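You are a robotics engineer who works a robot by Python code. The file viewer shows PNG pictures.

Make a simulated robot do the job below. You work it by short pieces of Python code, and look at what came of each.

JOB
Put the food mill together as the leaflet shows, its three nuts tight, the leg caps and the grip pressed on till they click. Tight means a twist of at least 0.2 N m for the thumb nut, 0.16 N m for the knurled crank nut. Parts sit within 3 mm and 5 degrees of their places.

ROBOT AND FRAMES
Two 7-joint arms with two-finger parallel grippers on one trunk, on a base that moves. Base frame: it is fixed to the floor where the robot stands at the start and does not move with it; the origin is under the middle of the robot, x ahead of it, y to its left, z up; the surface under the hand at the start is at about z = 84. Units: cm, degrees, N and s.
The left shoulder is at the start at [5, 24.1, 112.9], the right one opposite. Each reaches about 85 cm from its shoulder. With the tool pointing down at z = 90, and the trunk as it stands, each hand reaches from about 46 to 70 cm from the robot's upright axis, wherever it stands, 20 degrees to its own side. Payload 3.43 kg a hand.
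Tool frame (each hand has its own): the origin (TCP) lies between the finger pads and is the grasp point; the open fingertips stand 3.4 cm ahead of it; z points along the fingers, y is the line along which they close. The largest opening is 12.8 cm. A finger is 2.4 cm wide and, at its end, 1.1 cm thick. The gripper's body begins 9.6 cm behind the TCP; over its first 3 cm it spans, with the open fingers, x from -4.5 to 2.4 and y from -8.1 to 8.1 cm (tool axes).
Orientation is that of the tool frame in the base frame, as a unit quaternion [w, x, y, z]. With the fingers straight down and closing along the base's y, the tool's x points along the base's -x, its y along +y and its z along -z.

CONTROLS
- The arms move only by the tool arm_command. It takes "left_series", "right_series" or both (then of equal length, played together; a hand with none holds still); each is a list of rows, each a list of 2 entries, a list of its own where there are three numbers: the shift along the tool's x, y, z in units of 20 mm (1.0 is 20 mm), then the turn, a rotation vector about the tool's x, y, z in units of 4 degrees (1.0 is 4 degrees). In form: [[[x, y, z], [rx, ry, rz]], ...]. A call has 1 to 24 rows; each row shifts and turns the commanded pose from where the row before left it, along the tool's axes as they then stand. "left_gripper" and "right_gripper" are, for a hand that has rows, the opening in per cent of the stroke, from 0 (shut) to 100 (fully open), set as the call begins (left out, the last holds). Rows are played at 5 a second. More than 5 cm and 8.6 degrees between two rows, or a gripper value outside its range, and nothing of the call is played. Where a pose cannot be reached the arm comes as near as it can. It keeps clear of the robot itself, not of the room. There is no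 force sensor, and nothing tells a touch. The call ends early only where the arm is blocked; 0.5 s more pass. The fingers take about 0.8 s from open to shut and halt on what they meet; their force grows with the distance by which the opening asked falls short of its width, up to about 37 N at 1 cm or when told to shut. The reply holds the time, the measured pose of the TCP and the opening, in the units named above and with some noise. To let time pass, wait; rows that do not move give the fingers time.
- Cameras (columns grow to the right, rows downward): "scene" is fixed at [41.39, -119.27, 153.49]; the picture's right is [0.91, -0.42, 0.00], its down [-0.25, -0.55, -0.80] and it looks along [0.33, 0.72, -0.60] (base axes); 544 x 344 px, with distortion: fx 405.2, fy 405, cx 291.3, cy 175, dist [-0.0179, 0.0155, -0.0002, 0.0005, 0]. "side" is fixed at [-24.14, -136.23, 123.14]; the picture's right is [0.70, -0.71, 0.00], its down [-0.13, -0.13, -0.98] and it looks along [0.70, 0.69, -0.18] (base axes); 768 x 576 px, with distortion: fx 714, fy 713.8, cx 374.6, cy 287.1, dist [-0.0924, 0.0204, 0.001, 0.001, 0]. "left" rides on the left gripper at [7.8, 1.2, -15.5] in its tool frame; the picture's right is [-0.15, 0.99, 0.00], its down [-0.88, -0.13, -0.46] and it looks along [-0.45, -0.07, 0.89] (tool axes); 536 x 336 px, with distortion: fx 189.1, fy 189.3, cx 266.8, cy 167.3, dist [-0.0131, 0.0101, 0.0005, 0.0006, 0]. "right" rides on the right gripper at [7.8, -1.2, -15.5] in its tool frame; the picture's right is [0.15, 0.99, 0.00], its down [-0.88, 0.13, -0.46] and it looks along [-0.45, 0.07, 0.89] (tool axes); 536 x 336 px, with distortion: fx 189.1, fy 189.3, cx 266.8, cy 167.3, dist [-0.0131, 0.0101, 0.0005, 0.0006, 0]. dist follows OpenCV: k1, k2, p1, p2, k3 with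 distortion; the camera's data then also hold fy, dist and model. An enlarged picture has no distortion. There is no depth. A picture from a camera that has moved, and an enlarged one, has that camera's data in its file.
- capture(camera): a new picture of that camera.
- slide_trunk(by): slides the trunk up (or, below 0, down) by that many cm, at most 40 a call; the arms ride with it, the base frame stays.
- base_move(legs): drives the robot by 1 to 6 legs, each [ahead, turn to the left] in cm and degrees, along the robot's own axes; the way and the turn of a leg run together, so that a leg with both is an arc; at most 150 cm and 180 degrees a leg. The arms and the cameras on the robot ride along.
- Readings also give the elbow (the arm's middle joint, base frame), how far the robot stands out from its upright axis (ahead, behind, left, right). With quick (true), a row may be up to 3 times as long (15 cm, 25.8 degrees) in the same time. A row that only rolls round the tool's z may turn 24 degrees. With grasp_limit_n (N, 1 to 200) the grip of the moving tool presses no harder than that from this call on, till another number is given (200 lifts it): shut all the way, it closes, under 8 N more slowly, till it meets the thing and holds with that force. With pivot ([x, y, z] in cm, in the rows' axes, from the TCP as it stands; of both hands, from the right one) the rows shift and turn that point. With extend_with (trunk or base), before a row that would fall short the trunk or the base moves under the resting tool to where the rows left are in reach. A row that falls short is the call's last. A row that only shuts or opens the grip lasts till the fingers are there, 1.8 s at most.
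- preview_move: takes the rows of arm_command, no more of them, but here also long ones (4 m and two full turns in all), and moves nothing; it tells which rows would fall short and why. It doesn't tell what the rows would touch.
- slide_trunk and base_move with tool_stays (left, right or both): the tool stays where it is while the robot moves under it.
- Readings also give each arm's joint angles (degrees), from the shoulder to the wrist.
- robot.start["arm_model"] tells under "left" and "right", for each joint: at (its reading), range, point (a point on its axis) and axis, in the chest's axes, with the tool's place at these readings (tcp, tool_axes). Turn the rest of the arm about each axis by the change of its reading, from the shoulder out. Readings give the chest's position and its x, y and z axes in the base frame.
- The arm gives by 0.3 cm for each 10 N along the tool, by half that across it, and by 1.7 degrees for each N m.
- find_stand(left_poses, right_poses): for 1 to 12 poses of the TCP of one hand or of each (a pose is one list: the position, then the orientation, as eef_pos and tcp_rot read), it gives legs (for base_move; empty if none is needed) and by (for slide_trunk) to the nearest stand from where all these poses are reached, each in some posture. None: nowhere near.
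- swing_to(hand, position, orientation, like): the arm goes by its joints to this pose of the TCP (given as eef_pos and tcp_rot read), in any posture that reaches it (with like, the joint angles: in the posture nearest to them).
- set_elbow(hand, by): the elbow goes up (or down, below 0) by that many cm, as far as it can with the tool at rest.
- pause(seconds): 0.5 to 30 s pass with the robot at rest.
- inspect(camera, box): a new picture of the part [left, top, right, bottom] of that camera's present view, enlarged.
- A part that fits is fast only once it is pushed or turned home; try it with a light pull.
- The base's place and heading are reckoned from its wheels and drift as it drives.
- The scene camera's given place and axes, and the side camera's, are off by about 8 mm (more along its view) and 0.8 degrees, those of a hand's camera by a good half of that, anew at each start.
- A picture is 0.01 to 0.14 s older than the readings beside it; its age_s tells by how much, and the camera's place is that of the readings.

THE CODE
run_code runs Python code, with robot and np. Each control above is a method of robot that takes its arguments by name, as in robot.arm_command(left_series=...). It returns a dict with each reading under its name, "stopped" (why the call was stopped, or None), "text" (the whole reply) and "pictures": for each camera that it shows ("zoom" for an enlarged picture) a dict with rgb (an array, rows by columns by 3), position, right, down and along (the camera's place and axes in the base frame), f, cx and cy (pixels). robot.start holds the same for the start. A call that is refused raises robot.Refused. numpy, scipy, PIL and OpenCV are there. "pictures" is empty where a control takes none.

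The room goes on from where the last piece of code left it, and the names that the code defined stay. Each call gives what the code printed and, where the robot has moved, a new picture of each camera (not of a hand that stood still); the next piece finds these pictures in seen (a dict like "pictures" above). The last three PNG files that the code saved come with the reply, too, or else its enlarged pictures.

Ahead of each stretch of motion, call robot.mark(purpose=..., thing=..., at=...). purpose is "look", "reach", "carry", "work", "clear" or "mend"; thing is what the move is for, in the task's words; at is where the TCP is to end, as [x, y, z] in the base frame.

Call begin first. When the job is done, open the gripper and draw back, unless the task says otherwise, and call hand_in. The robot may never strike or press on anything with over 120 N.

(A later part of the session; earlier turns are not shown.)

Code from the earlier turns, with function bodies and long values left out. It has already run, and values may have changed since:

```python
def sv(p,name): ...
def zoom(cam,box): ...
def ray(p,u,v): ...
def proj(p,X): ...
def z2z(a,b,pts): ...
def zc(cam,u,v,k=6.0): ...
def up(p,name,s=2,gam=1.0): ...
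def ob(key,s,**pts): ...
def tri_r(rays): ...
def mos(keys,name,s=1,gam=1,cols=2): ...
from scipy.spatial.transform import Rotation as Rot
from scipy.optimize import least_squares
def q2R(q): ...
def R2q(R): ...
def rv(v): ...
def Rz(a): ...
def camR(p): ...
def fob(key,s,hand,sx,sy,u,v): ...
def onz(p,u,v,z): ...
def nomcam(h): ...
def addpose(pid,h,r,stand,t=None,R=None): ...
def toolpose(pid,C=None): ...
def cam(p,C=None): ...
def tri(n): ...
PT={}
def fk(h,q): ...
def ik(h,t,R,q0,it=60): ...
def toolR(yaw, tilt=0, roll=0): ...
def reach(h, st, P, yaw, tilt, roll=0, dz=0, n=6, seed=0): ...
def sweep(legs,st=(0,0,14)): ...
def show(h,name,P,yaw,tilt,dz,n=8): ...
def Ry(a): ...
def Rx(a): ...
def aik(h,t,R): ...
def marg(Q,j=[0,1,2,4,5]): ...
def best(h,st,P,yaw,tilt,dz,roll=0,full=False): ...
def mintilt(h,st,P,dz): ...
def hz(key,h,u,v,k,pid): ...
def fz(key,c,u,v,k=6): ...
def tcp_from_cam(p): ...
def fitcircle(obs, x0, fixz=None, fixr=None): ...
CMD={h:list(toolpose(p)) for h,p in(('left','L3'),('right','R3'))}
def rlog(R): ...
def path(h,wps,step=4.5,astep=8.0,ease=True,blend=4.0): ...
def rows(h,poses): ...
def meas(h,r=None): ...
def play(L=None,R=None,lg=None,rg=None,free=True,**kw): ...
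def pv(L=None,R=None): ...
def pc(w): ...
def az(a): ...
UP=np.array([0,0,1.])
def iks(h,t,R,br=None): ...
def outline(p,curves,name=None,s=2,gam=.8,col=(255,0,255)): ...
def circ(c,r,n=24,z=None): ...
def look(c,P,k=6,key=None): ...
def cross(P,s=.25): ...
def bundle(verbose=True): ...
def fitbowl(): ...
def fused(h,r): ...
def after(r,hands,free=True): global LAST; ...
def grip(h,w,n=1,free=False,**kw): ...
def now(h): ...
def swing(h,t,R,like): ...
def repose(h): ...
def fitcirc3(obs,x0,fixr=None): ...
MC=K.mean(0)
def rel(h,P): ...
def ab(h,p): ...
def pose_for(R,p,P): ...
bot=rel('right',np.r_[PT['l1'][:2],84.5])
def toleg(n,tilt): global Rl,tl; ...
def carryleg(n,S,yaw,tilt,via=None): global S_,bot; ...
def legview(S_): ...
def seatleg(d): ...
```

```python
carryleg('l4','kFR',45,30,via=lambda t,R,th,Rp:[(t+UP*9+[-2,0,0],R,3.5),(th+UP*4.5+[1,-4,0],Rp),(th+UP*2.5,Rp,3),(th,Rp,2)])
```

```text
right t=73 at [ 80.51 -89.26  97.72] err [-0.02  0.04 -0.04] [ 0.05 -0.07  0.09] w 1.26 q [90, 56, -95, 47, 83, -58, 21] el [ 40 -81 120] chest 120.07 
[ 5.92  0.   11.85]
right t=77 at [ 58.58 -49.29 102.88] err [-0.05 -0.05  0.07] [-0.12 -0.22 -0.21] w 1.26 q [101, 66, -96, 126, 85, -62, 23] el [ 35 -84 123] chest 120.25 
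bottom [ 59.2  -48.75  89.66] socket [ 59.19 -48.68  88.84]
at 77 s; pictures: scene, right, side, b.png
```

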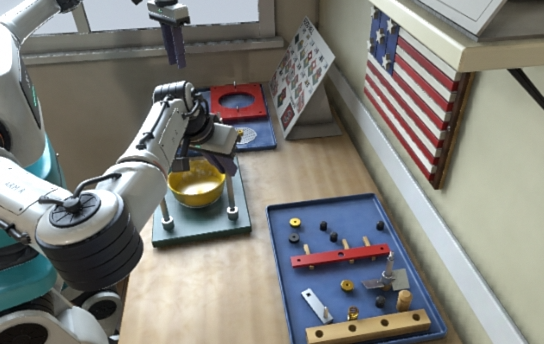

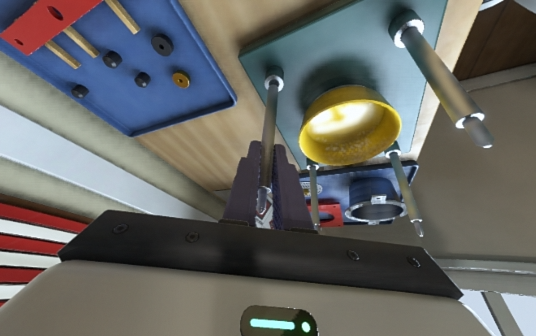

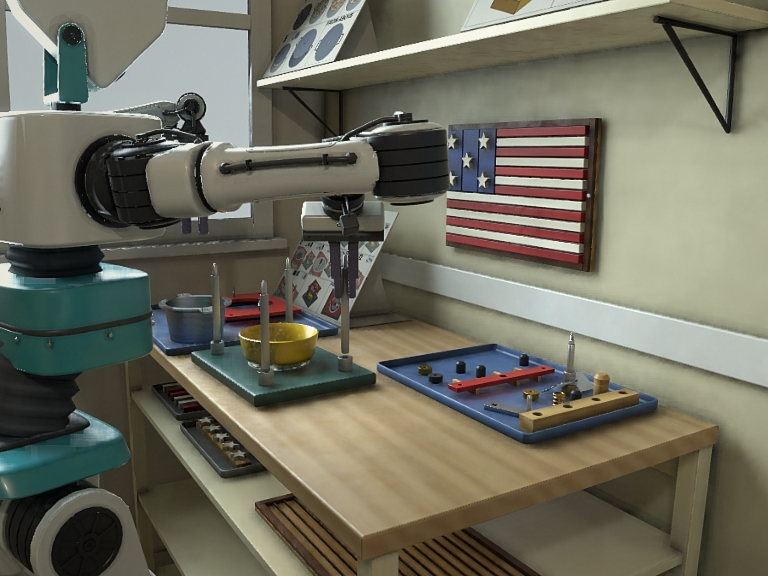

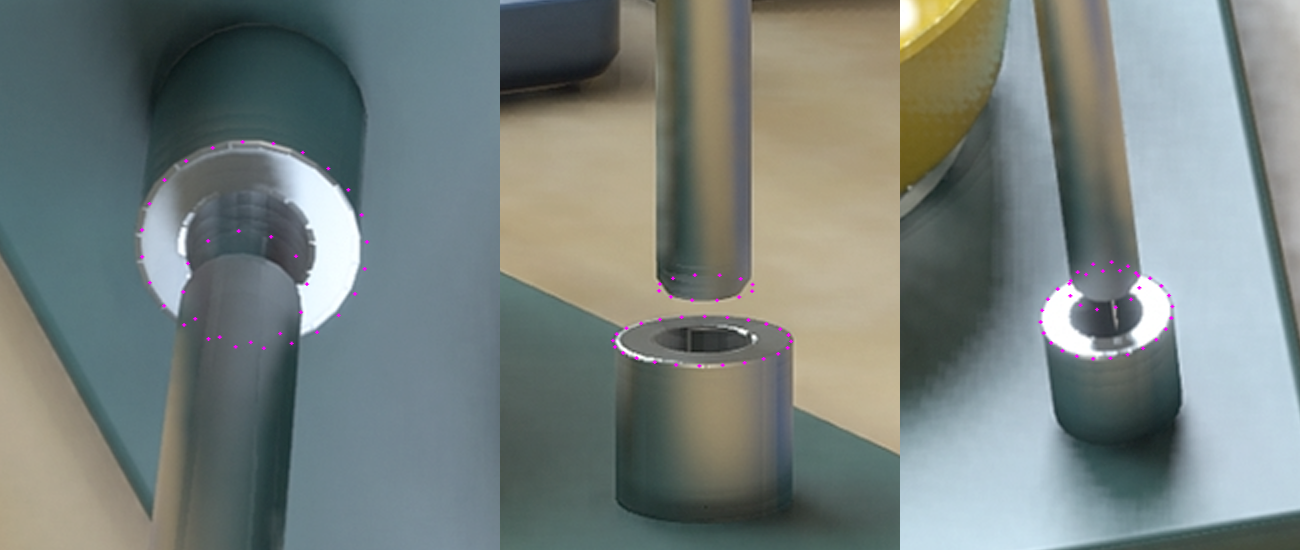

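```python
if seatleg([-.04,-.02]):
    t,R=CMD['right']
    robot.mark(purpose='clear',thing='leg',at=[70,-62,102])
    grip('right',3.5)
    play(R=path('right',[(t+UP*7-R[:,2]*2,R,3.5),([71,-61,104],toolR(0,20))],blend=4))
repose('left')
outline(look('left',PT['pNR']*.5+PT['pNL']*.5,2.6,'lp'),[cross(PT[n],.15) for n in('pNR','pNL','stR','stL','hL','hR','sv')],'a.png')
outline(look('side',MC+UP*13,4.2,'dt'),[cross(np.r_[PT[n][:2],103.67],.1) for n in('kNL','kNR','kFL','kFR')],'b.png',1.5)
outline(look('scene',MC+UP*13,3.8,'st'),[cross(np.r_[PT[n][:2],103.67],.1) for n in('kNL','kNR','kFL','kFR')],'c.png',2)
```

```text
right t=78 at [ 58.61 -49.29  99.73] err [ 0.04 -0.01  0.33] [-0.33 -0.08 -0.18] w 1.26 q [97, 66, -98, 126, 80, -59, 24] el [ 35 -84 121] chest 120.13 
[ 59.21 -48.82  86.51]
right t=79 at [ 58.58 -49.22  99.44] err [0.01 0.06 0.04] [ 0.08 -0.23 -0.21] w 3.45 q [97, 66, -98, 126, 79, -59, 24] el [ 36 -84 122] chest 120.11 
right t=81 at [ 71.08 -60.89 103.93] err [ 0.08  0.11 -0.07] [-0.04  0.02 -0.05] w 3.45 q [105, 54, -100, 94, 85, -78, 45] el [ 40 -80 125] chest 120.22
at 81 s; pictures: scene, right, side, a.png, b.png, c.png
```

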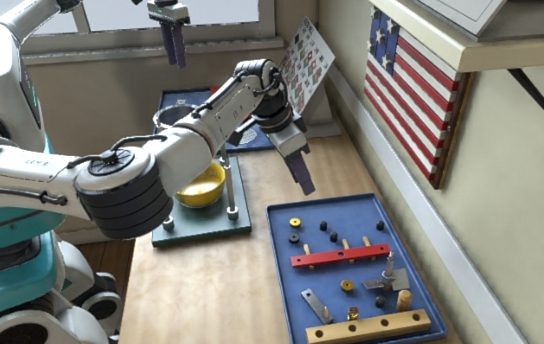

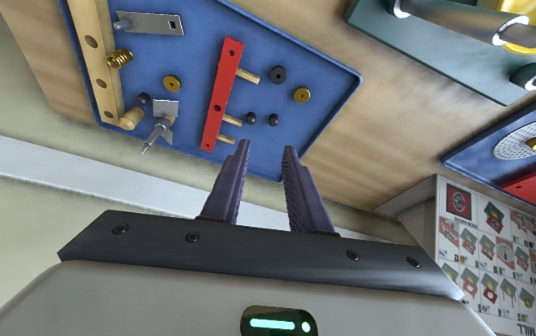

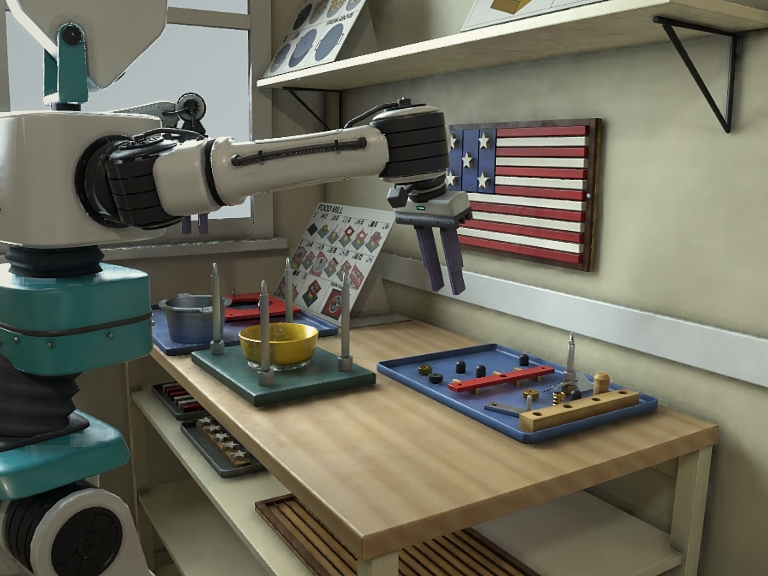

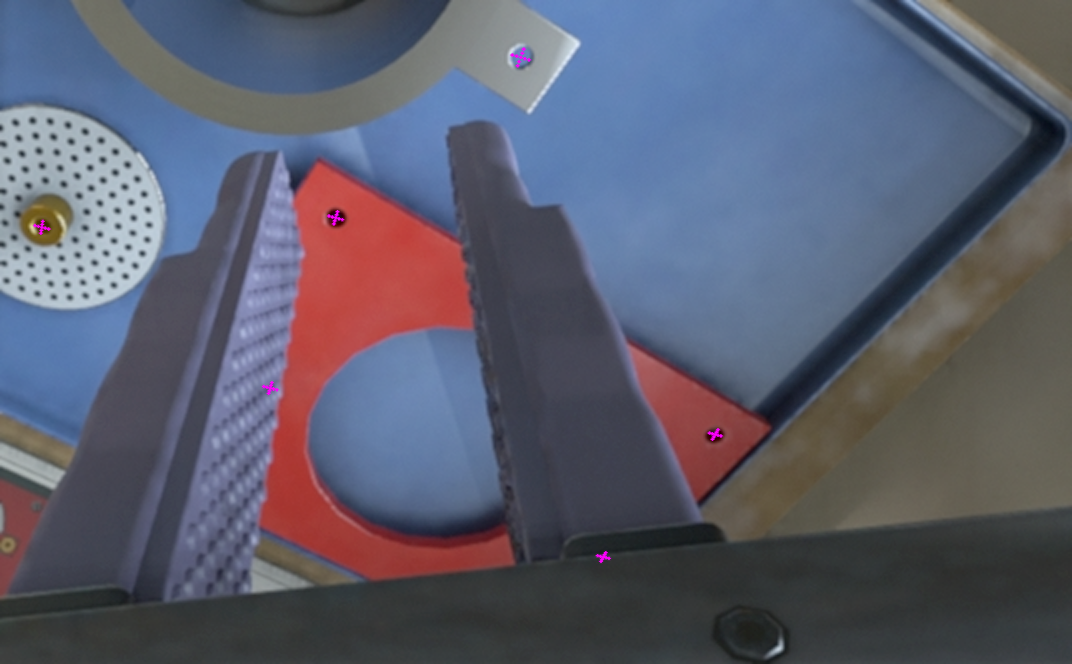

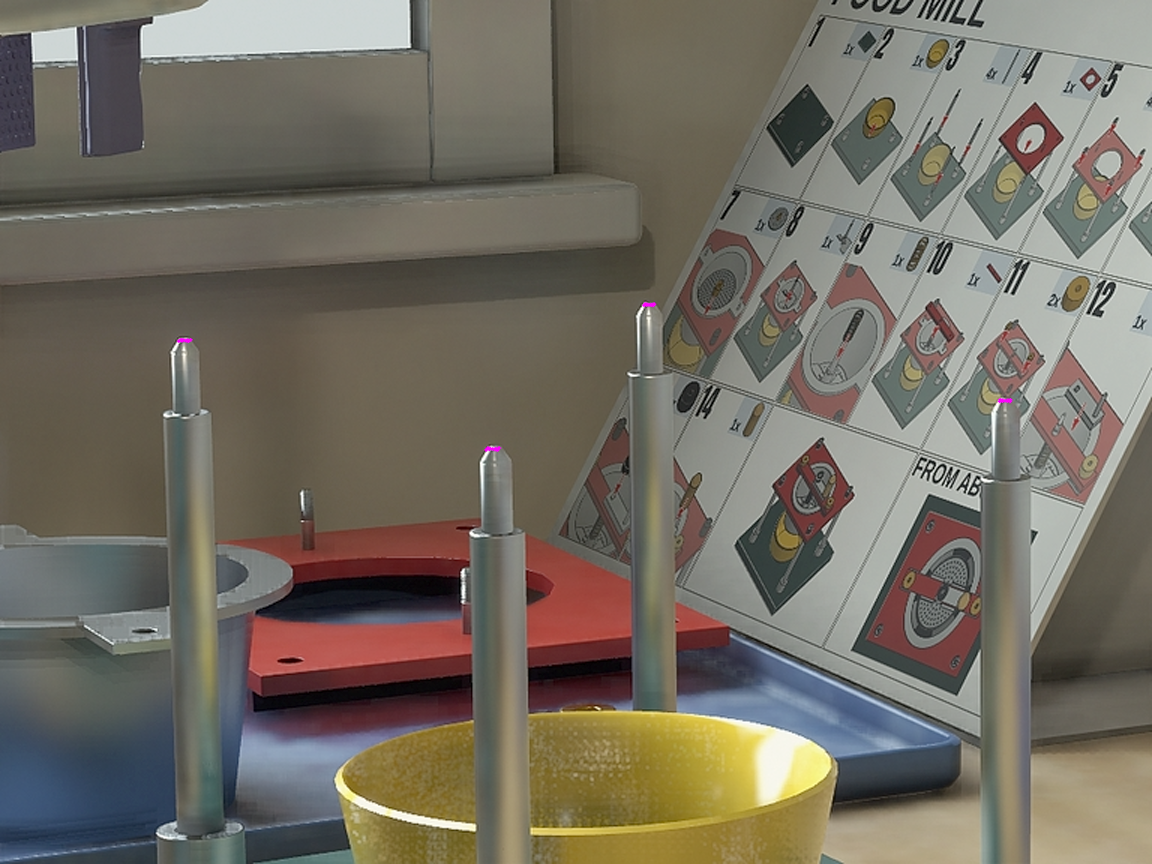

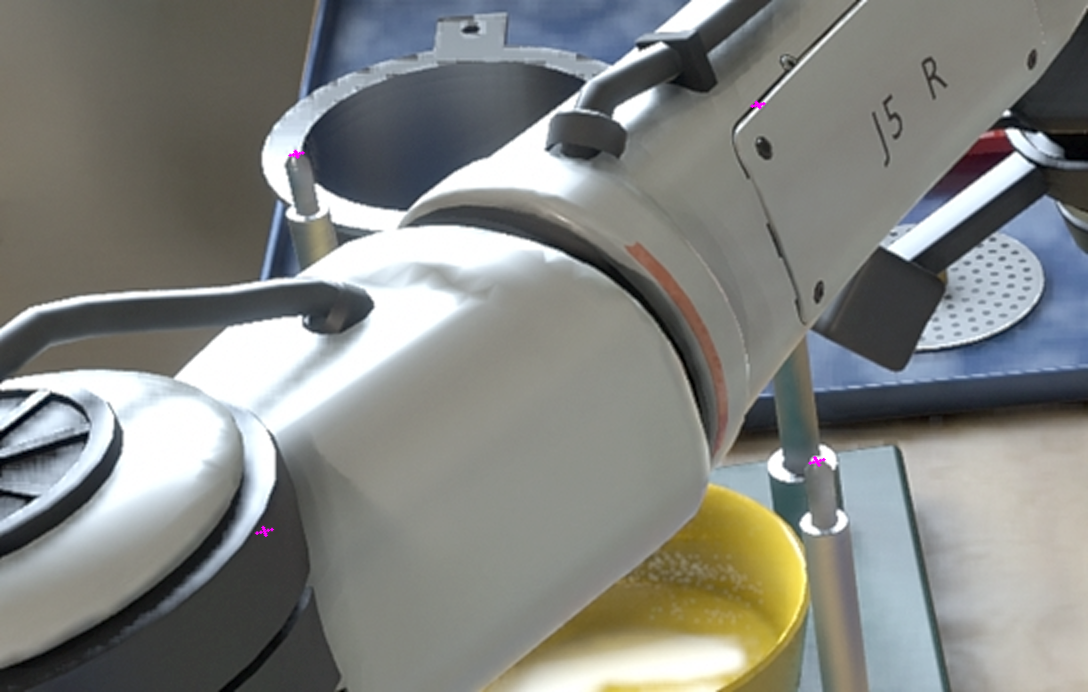

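```python
ob('lp',2,pNR=(335,217),pNL=(714,435),hL=(520,56),sv=(42,227)); bundle(False)
P4=np.array([PT[n] for n in('pNL','pFL','pNR','pFR')]); PC=P4.mean(0)
ev=(P4[0]+P4[1]-P4[2]-P4[3])/2; eu=(P4[1]+P4[3]-P4[0]-P4[2])/2
pyaw=(np.degrees(np.arctan2(-ev[0],ev[1]))*2+np.degrees(np.arctan2(eu[1],eu[0])))/3
print(PC,np.linalg.norm(ev),np.linalg.norm(eu),pyaw)
def hit(k,s,u,v,z): return onz(cam(k),(u+.5)/s-.5,(v+.5)/s-.5,z)
for k,s,uv in[('lp',2,(317,159)),('lp',2,(772,428)),('s4',2,(324,116)),('s4',2,(325,408)),('s4',2,(826,369)),('s4',2,(762,85))]: print('corner',(hit(k,s,*uv,PC[2])-PC)@Rz(pyaw))
print('hole',fitcircle([('lp',2,[(440,326),(308,440),(345,365),(360,525),(440,547)]),('s4',2,[(390,250),(727,232),(570,160),(530,315)])],np.r_[PC,6.5],fixz=PC[2]))
print('batten',[hit('r4a',2,*uv,85.35) for uv in[(856,347),(853,366),(920,160),(917,180)]],[hit('r3a',2,*uv,85.35) for uv in[(694,497),(686,513),(642,570),(635,586)]])
for n in('cap1','cap2','cap3','cap4','nutA','nutB','nutC','grip','rot','cpin','csq','barN','barC','barF','stL','stR','hL','hR','sv'): print(n,PT[n],end=';')
print()
for tl_ in(10,15,20):
    R=toolR(pyaw+90,tl_); g=PC-az(pyaw)*8; print(tl_,iks('left',g-UP*.4-R[:,2]*2.3,R,1),iks('left',g+UP*12-R[:,2]*2.3,R,1))
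    R=toolR(-12.4+90,tl_); g=np.r_[MC[:2],102]-az(-12.4)*8; print('   ',iks('left',g-R[:,2]*2.3,R,1),iks('left',g+UP*5-R[:,2]*2.3,R,1))
    R=toolR(pyaw-90,-tl_); g=PC-az(pyaw)*8; print('  alt',iks('left',g-UP*.4-R[:,2]*2.3,R,1))
```

```text
[79.81  9.43 86.74] 21.646124690166737 15.19118096284509 -15.805041393689082
corner [ -9.49 -12.85   0.  ]
corner [-9.37 12.93  0.  ]
corner [-9.35 12.73  0.  ]
corner [ -9.34 -12.71   0.  ]
corner [  9.36 -12.8    0.  ]
corner [ 9.39 12.76  0.  ]
hole (array([79.79,  9.51, 86.74,  6.72]), np.float64(0.06966618333592495))
batten [array([ 79.64, -65.31,  85.35]), array([ 80.66, -65.4 ,  85.35]), array([ 71.09, -63.1 ,  85.35]), array([ 71.95, -63.15,  85.35])] [array([ 79.57, -65.44,  85.35]), array([ 80.56, -65.57,  85.35]), array([ 84.38, -66.76,  85.35]), array([ 85.42, -66.85,  85.35])]
cap1 [ 77.91 -59.6   86.53];cap2 [ 78.35 -63.84  86.54];cap3 [ 90.27 -65.34  86.54];cap4 [ 77.99 -83.1   86.56];nutA [ 72.28 -55.97  85.91];nutB [ 74.05 -77.14  85.9 ];nutC [ 69.9  -60.31  85.91];grip [ 81.46 -85.67  89.17];rot [ 81.58 -79.81  94.8 ];cpin [ 66.68 -81.34  88.06];csq [ 66.   -75.51  85.27];barN [ 67.75 -67.4   86.26];barC [ 76.82 -69.79  86.29];barF [ 86.08 -72.19  86.12];stL [82.27 18.33 89.27];stR [77.23  0.31 89.29];hL [59.44  5.08 92.36];hR [ 54.43 -13.06  92.36];sv [ 73.92 -11.18  86.26];
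10 (39, array([  86.,   29., -104.,   35.,  -89.,   76., -102.]), array([ 41.,   6., 118.])) (30, array([ 103.,   29., -117.,   39.,  -77.,   84., -104.]), array([ 41.,   6., 125.]))
    (22, array([110.,  -1., -95.,  98., -72.,  92., -12.]), array([ 44.,  -9., 131.])) (23, array([120.,  -0., -96.,  95., -63.,  92., -16.]), array([ 42.,  -9., 135.]))
  alt (39, array([  86.,   29., -104.,   35.,  -89.,   76.,   78.]), array([ 41.,   6., 118.]))
15 (39, array([  86.,   30., -102.,   43.,  -97.,   76.,  -95.]), array([ 41.,   7., 118.])) (32, array([ 103.,   31., -115.,   46.,  -84.,   83.,  -97.]), array([ 40.,   7., 126.]))
    (18, array([112.,  -5., -97.,  95., -72.,  95., -11.]), array([ 44., -12., 131.])) (18, array([121.,  -5., -97.,  92., -63.,  95., -15.]), array([ 41., -12., 136.]))
  alt (39, array([  86.,   30., -102.,   43.,  -97.,   76.,   85.]), array([ 41.,   7., 118.]))
20 (41, array([  87.,   31., -106.,   48., -100.,   74.,  -89.]), array([ 41.,   7., 118.])) (32, array([ 103.,   32., -114.,   52.,  -91.,   83.,  -92.]), array([ 40.,   7., 126.]))
    (14, array([113.,  -9., -99.,  91., -71.,  98., -11.]), array([ 43., -14., 132.])) (14, array([122.,  -9., -98.,  89., -63.,  98., -15.]), array([ 41., -14., 136.]))
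  alt (41, array([  87.,   31., -106.,   48., -100.,   74.,   91.]), array([ 41.,   7., 118.]))
at 81 s; pictures: none, as the robot has not moved
```

```python
FLOOR=84.54
def capgrasp(n,yaw,tilt,low=.42,xoff=None):
    R=toolR(yaw,tilt); s=np.sin(np.radians(tilt)); c=np.cos(np.radians(tilt))
    # lowest pad corner (+x) is 'low' above the floor; the cap's axis is xoff beyond that corner
    if xoff is None: xoff=1.2*c if tilt<8 else max(.25,1.2*c-1.6*s)
    corner=np.r_[PT[n][:2],FLOOR+low]-az(yaw)*xoff
    return corner-R@[1.2,0,3.4],R
tc,Rc_=capgrasp('cap1',-5,4)
robot.mark(purpose='reach',thing='leg cap',at=tc.tolist())
play(R=path('right',[(tc+UP*5,Rc_),(tc,Rc_,2)]),rg=pc(3.0))
Rpl=toolR(pyaw+90,10); g=PC-az(pyaw)*8.03-UP*.4; tp=g-Rpl[:,2]*2.3
robot.mark(purpose='reach',thing='plate',at=tp.tolist())
play(L=path('left',[(tp+UP*8,Rpl),(tp,Rpl,2)]),lg=pc(5.5))
def prect(C,yaw,a,b,n=10): 
    c=[np.array([x,y,0]) for x,y in[(-a,-b),(a,-b),(a,b),(-a,b),(-a,-b)]]
    return np.array([C+Rz(yaw)@(c[i]+(c[i+1]-c[i])*s) for i in range(4) for s in np.arange(n)/n])
outline(look('left',g+az(pyaw)*2,1.6,'lp2'),[prect(PC,pyaw,9.36,12.78),circ(PC,6.72)]+[cross(PT[n],.15) for n in('pNR','pFR','pNL')],'a.png')
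outline(look('right',PT['cap1'],4,'rc1'),[cross(PT[n],.15) for n in('cap1','cap2','nutA','nutC')],'b.png',1.5)
```

```text
right t=83 at [ 77.82 -59.6   88.31] err [ 0.15 -0.03 -0.13] [ 0.2  -0.09  0.19] w 2.98 q [86, 28, -100, 45, 94, -75, 26] el [ 48 -68 118] chest 120.03 
left t=86 at [71.97 11.36 88.57] err [-0.    0.12 -0.03] [ 0.02 -0.22  0.16] w 5.54 q [84, 30, -98, 36, -94, 77, -102] el [ 41   6 117] chest 120.03
at 86 s; pictures: scene, right, left, side, a.png, b.png
```

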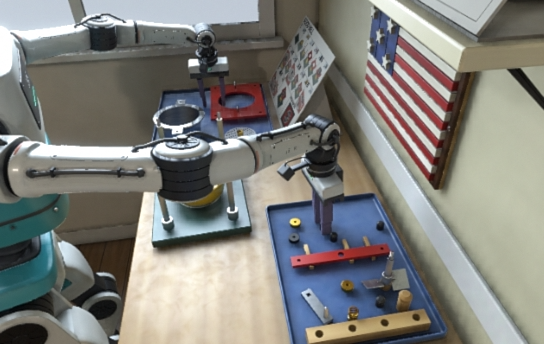

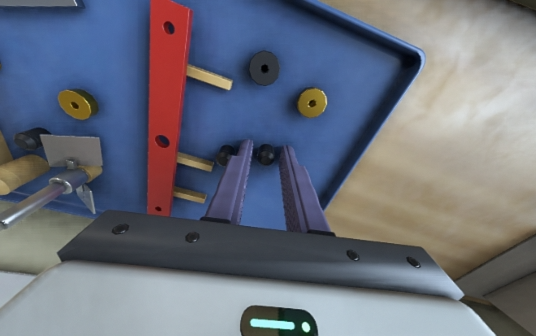

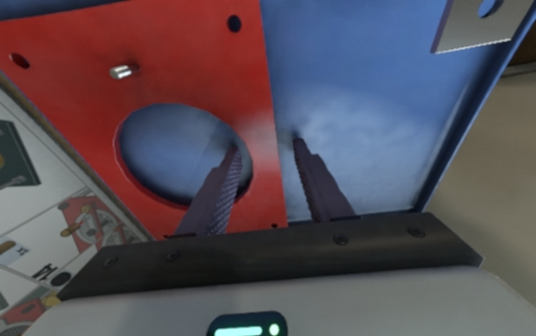

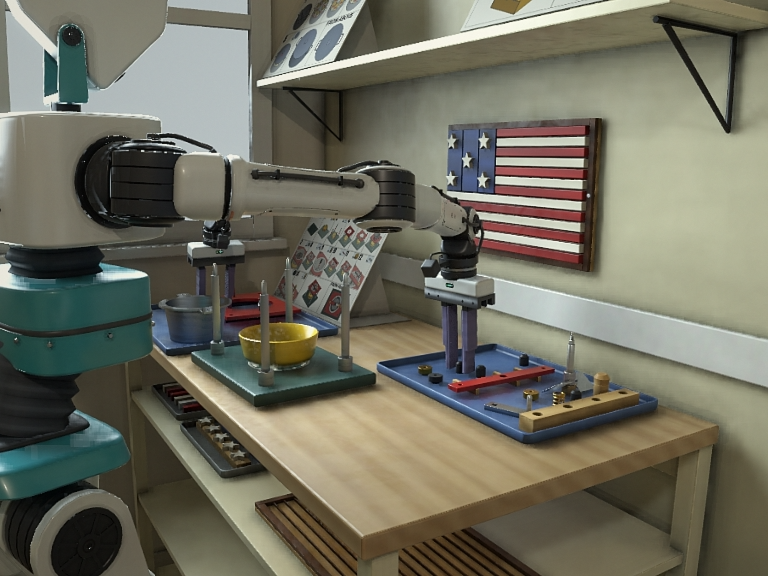

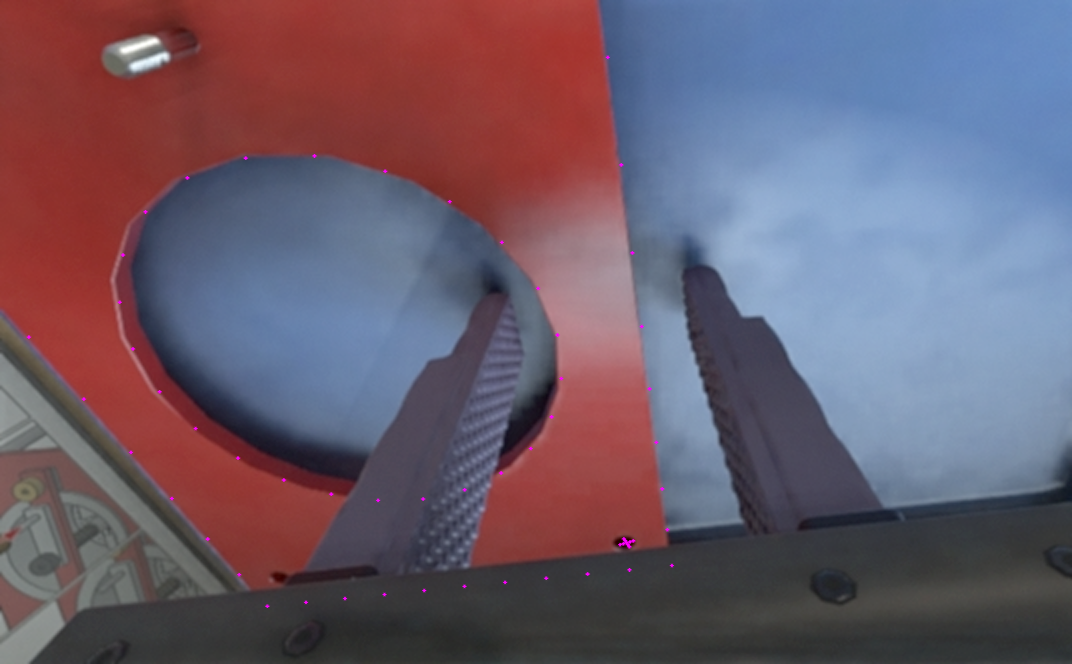

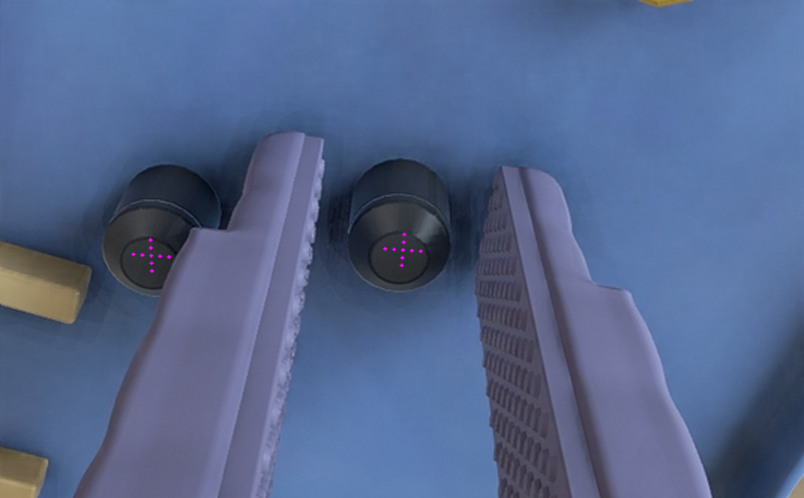

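```python
ob('rc1',1.5,cap1=(399,260),cap2=(149,263))
grip('left',0)
HREL={n:rel('left',PT[n]) for n in('pNL','pFL','pNR','pFR','stL','stR')}
robot.mark(purpose='carry',thing='plate',at=[45.8,-35,104.2])
t,R=CMD['left']
play(L=path('left',[(t+UP*2,R,1),(t+UP*11+[-2,0,0],R,3)],blend=1))
H={n:ab('left',HREL[n]) for n in HREL}
Pc=np.mean([H[n] for n in('pNL','pFL','pNR','pFR')],0)
outline(look('side',Pc,5,'dp'),[cross(H[n],.15) for n in H]+[prect(Pc,pyaw,9.36,12.78)],'a.png',1.5)
outline(look('scene',Pc,5,'sp'),[cross(H[n],.15) for n in H]+[prect(Pc,pyaw,9.36,12.78)],'b.png',2)
```

```text
left t=87 at [71.89 11.15 88.5 ] err [-0.08 -0.13 -0.09] [-0.09 -0.13  0.07] w 2.64 q [84, 30, -98, 37, -94, 77, -102] el [ 41   6 117] chest 120.03 
left t=89 at [69.92 11.38 99.71] err [-0.05  0.1   0.12] [0.08 0.68 0.09] w 2.64 q [96, 37, -97, 50, -94, 90, -98] el [ 39  10 123] chest 120.0
at 89 s; pictures: scene, left, side, a.png, b.png
```

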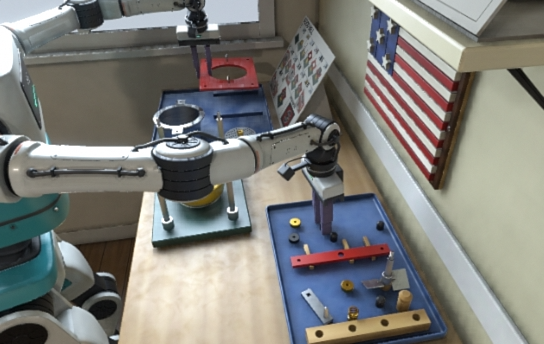

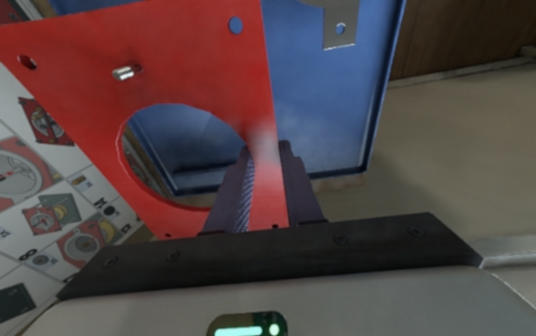

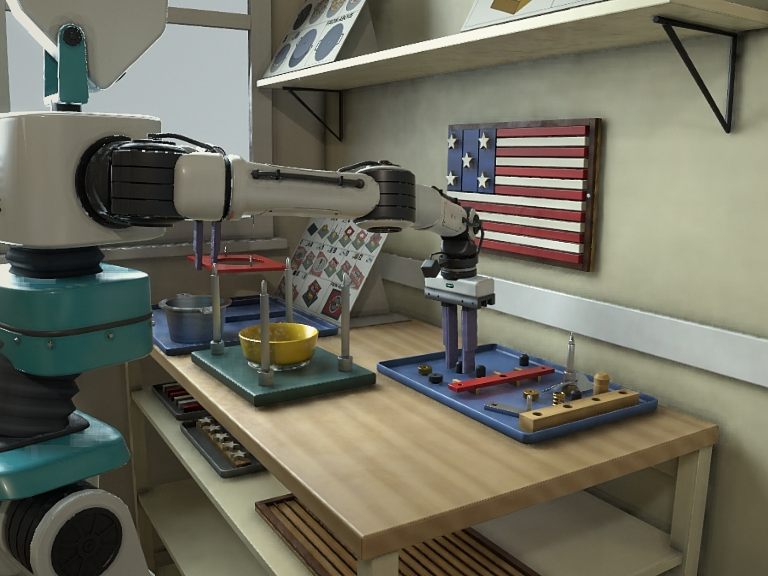

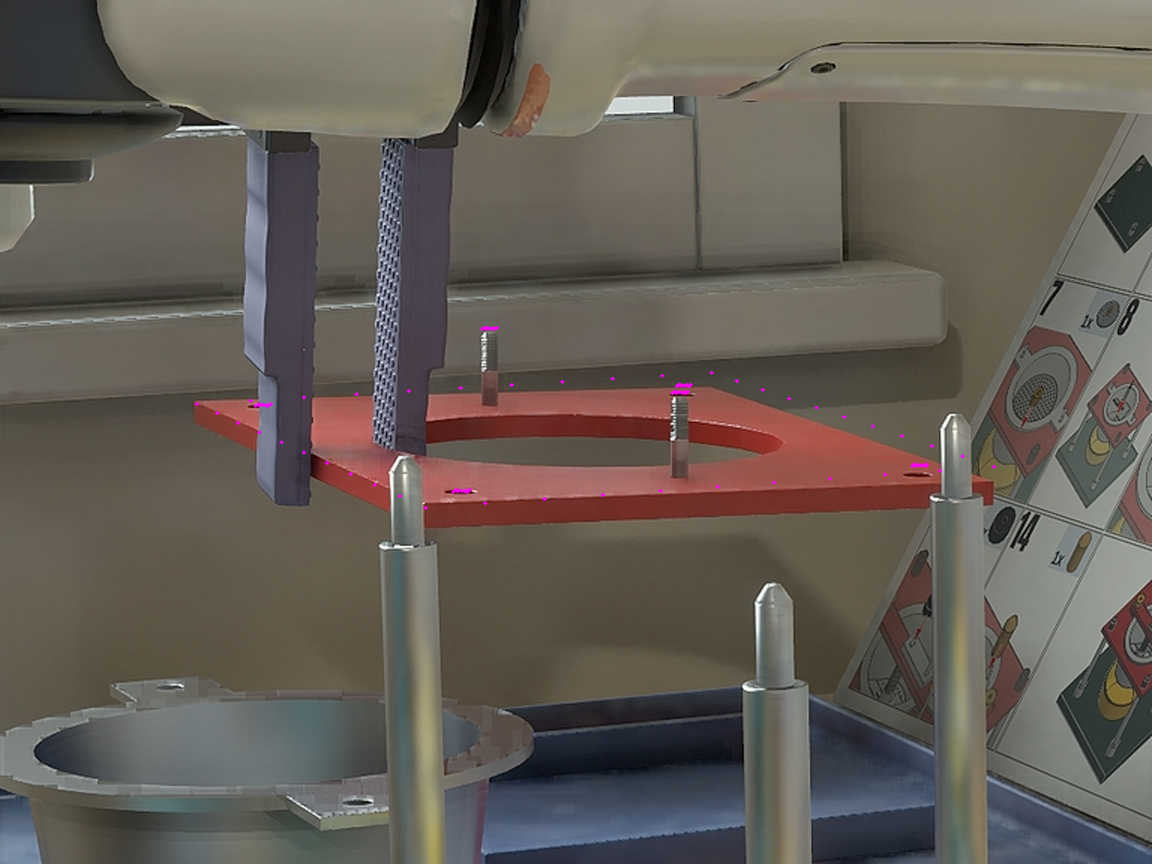

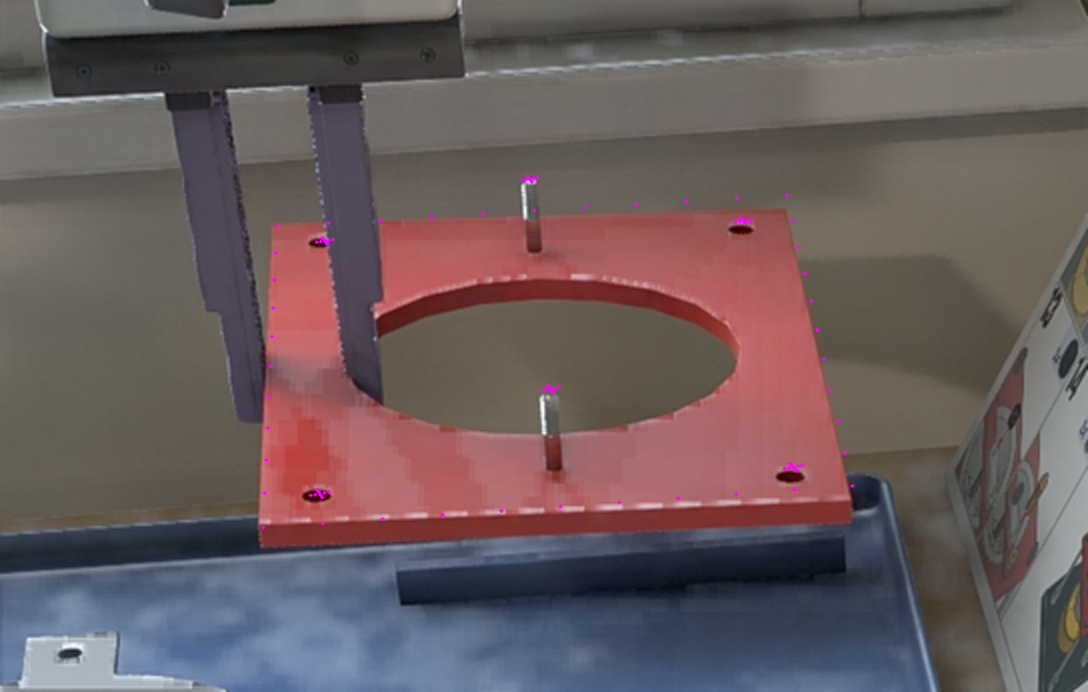

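```python
PM=dict(NL=[-7.6,10.82,0],FL=[7.6,10.82,0],NR=[-7.6,-10.82,0],FR=[7.6,-10.82,0],sL=[0,9.38,2.54],sR=[0,-9.38,2.54])
def fitbody(model,obs,t0,R0_,sig=(.5,3)):
    # obs: list of (key,scale,{name:(u,v)})
    cs=[(cam(k),np.array([model[n] for n in d],float),(np.array(list(d.values()),float)+.5)/s-.5) for k,s,d in obs]
    def f(x):
        R=rv(x[3:])@R0_; t=t0+x[:3]
        return np.concatenate([((proj(c,M@R.T+t)-uv)/.8).ravel() for c,M,uv in cs]+[x[:3]/sig[0],x[3:]/np.radians(sig[1])])
    s=least_squares(f,np.zeros(6)); print('fit res',np.abs(s.fun[:-6]).max().round(1)); return t0+s.x[:3],rv(s.x[3:])@R0_
def eul(R): return Rot.from_matrix(R).as_euler('ZYX',degrees=True)
tP,RP=fitbody(PM,[('dp',1.5,dict(NR=(460,492),FR=(918,474),sL=(488,331),sR=(679,397))),('sp',2,dict(NR=(317,495),FR=(790,476),FL=(741,229),NL=(322,242),sL=(529,181),sR=(548,393)))],Pc,Rz(pyaw))
print(tP,eul(RP))
def inhand(h,t,R): a,A=now(h); return A.T@(t-a),A.T@R
def hand_for(ih,t,R): A=R@ih[1].T; return t-A@ih[0],A
def corr(h,t,R):
    """command that brings the real hand to (t,R), given the present offset between the real and the commanded pose"""
    a,A=now(h); return CMD[h][0]+(t-a),R@A.T@CMD[h][1]
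K=np.array([PT[k] for k in('kNL','kFL','kNR','kFR')]); MC=K.mean(0)
ev=(K[0]+K[1]-K[2]-K[3])/2; eu=(K[1]+K[3]-K[0]-K[2])/2
myaw=(np.degrees(np.arctan2(-ev[0],ev[1]))*2+np.degrees(np.arctan2(eu[1],eu[0])))/3; print(MC,myaw)
ihP=inhand('left',tP,RP)
th,Rh=corr('left',*hand_for(ihP,np.r_[MC[:2],103.67+.8+.55],Rz(myaw)))
t,R=CMD['left']
play(L=path('left',[(np.r_[t[:2]+[-5,-4],th[2]+2.5],R,3.5),(th+UP*2.5+[1,4,0],Rh,4),(th+UP*1.5,Rh,2),(th,Rh,1)],blend=4))
def body(h,ih): a,A=now(h); return a+A@ih[0],A@ih[1]
tP,RP=body('left',ihP); print(tP,eul(RP))
PIN={n:np.r_[PT['k'+n][:2],103.67] for n in('NL','FL','NR','FR')}
cs=[circ(tP+RP@PM[n],.43,12) for n in PIN]+[cross(PIN[n],.05) for n in PIN]
outline(look('side',tP,4.2,'dp'),cs,'a.png',1.5)
outline(look('scene',tP,3.8,'sp'),cs,'b.png',2)
ims=[outline(look('left',PIN[n],6,'lp'+n),cs,None,1) for n in('FR','NR','FL','NL')]; mos(ims,'c.png')
```

```text
fit res 0.6
[77.69  9.59 97.69] [-15.7    1.82  -0.02]
[ 54.08 -36.5   88.82] -12.370572653632157
left t=93 at [ 46.2  -35.26 106.57] err [ 0.01 -0.04 -0.15] [-0.02  0.04 -0.23] w 2.64 q [110, 0, -90, 98, -74, 97, -10] el [ 44  -9 130] chest 119.86 
[ 54.12 -36.64 104.86] [-12.65  -0.37   0.04]
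at 93 s; pictures: scene, left, side, a.png, b.png, c.png
```

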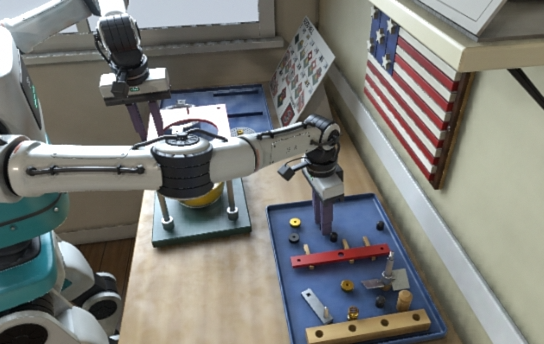

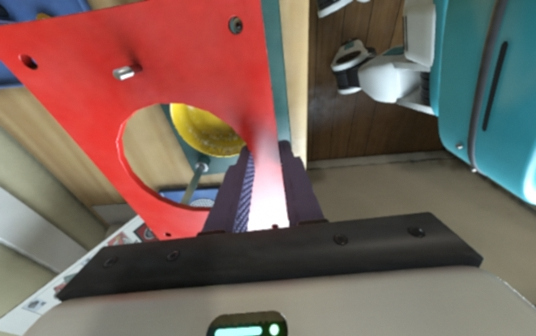

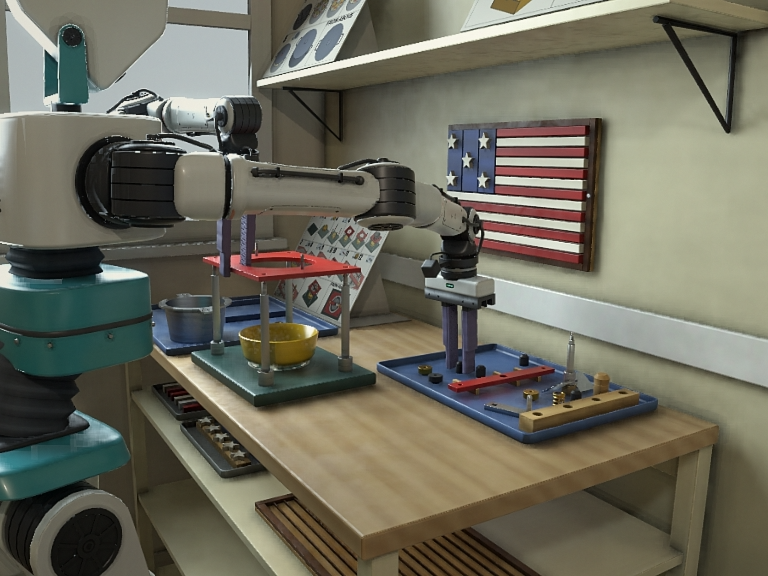

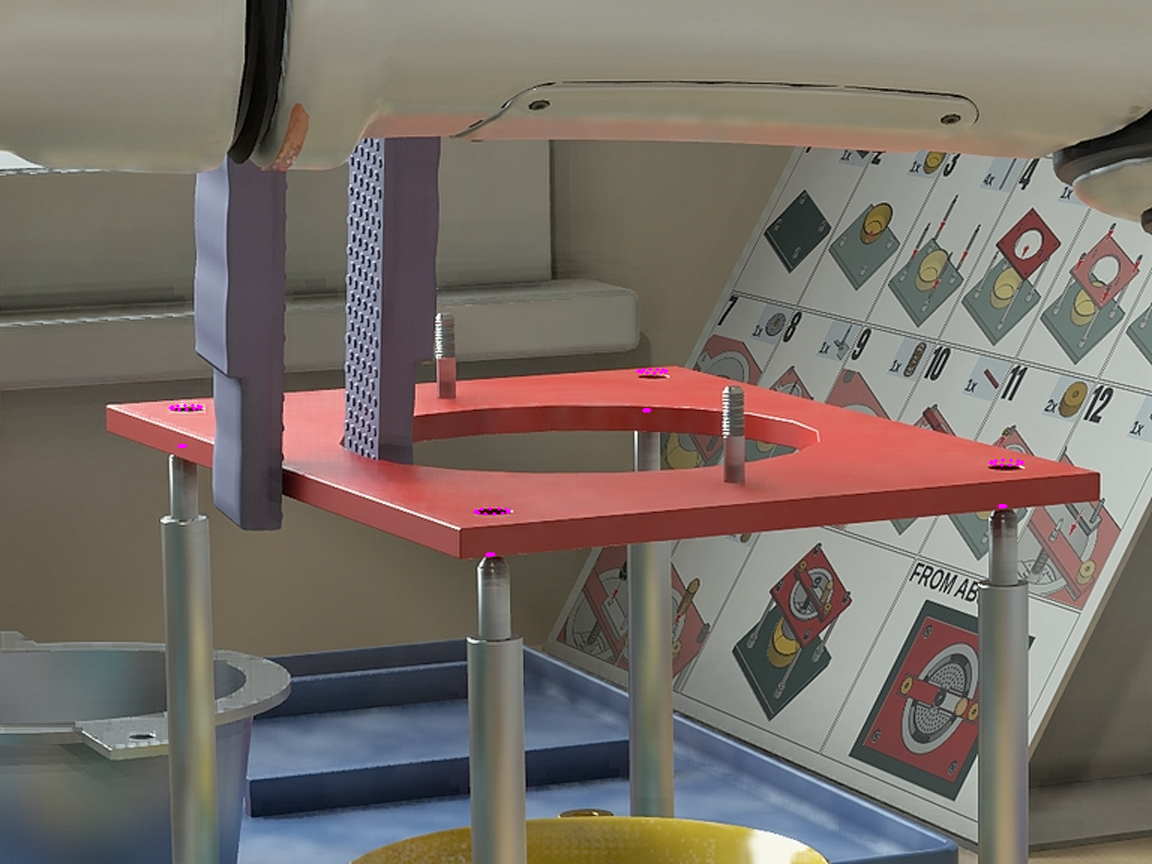

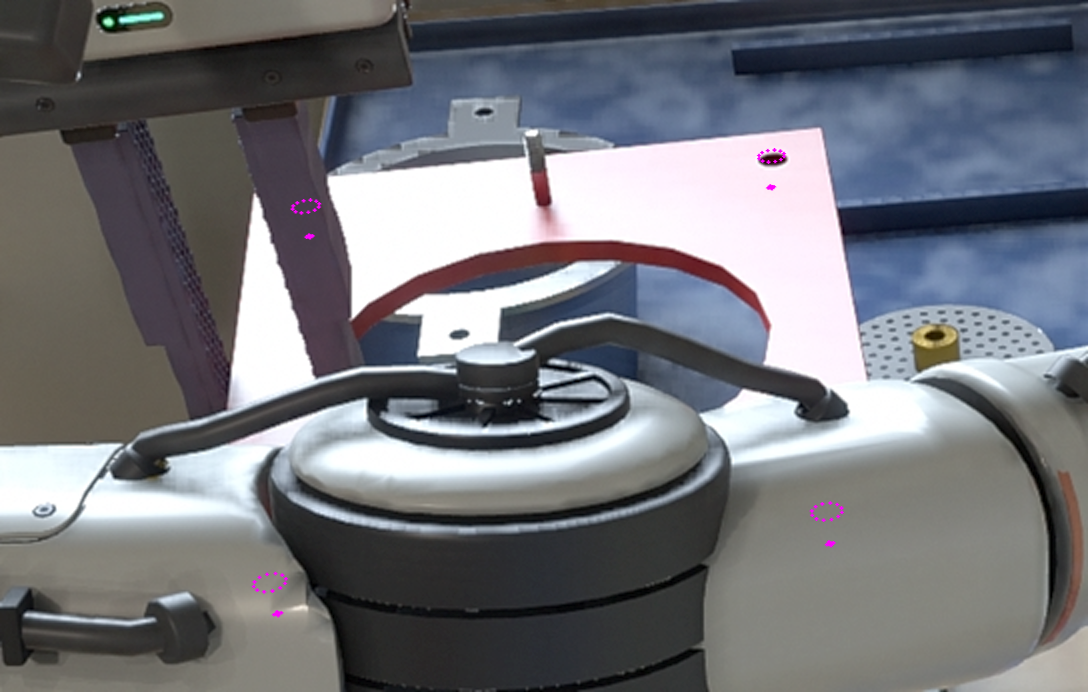

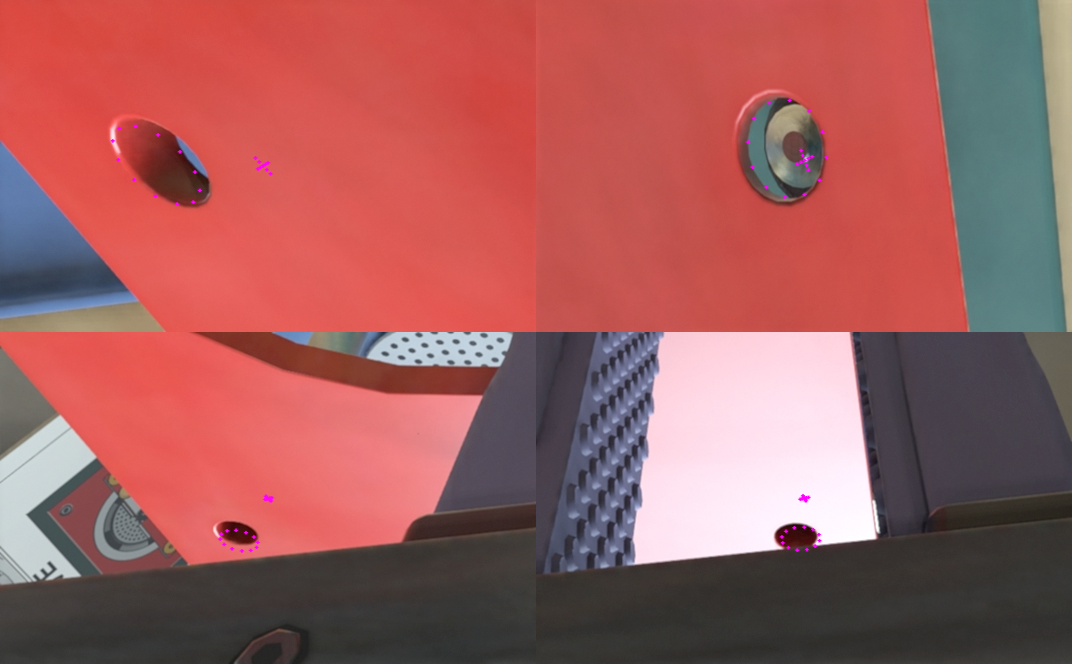

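```python
t1,R1=corr('left',*hand_for(ihP,np.array([54.09,-36.55,104.6]),Rz(myaw)@Ry(-.15)))
play(L=path('left',[(t1,R1,.3),(t1-UP*.9,R1,.3),(t1-UP*2.35,R1,.5)],blend=0,ease=False),free=False)
tP,RP=body('left',ihP); print(tP,eul(RP))
cs=[circ(tP+RP@PM[n],.43,12) for n in PIN]+[cross(PIN[n],.05) for n in PIN]
outline(look('side',tP,4.2,'dp'),cs,'a.png',1.5)
```

```text
left t=94 at [ 46.11 -35.16 104.1 ] err [-0.05  0.02  0.02] [ 0.04 -0.46  0.09] w 2.64 q [108, 0, -92, 100, -76, 95, -9] el [ 44  -9 129] chest 119.87 
[ 54.05 -36.47 102.42] [-12.14  -0.61   0.15]
at 94 s; pictures: scene, left, side, a.png
```

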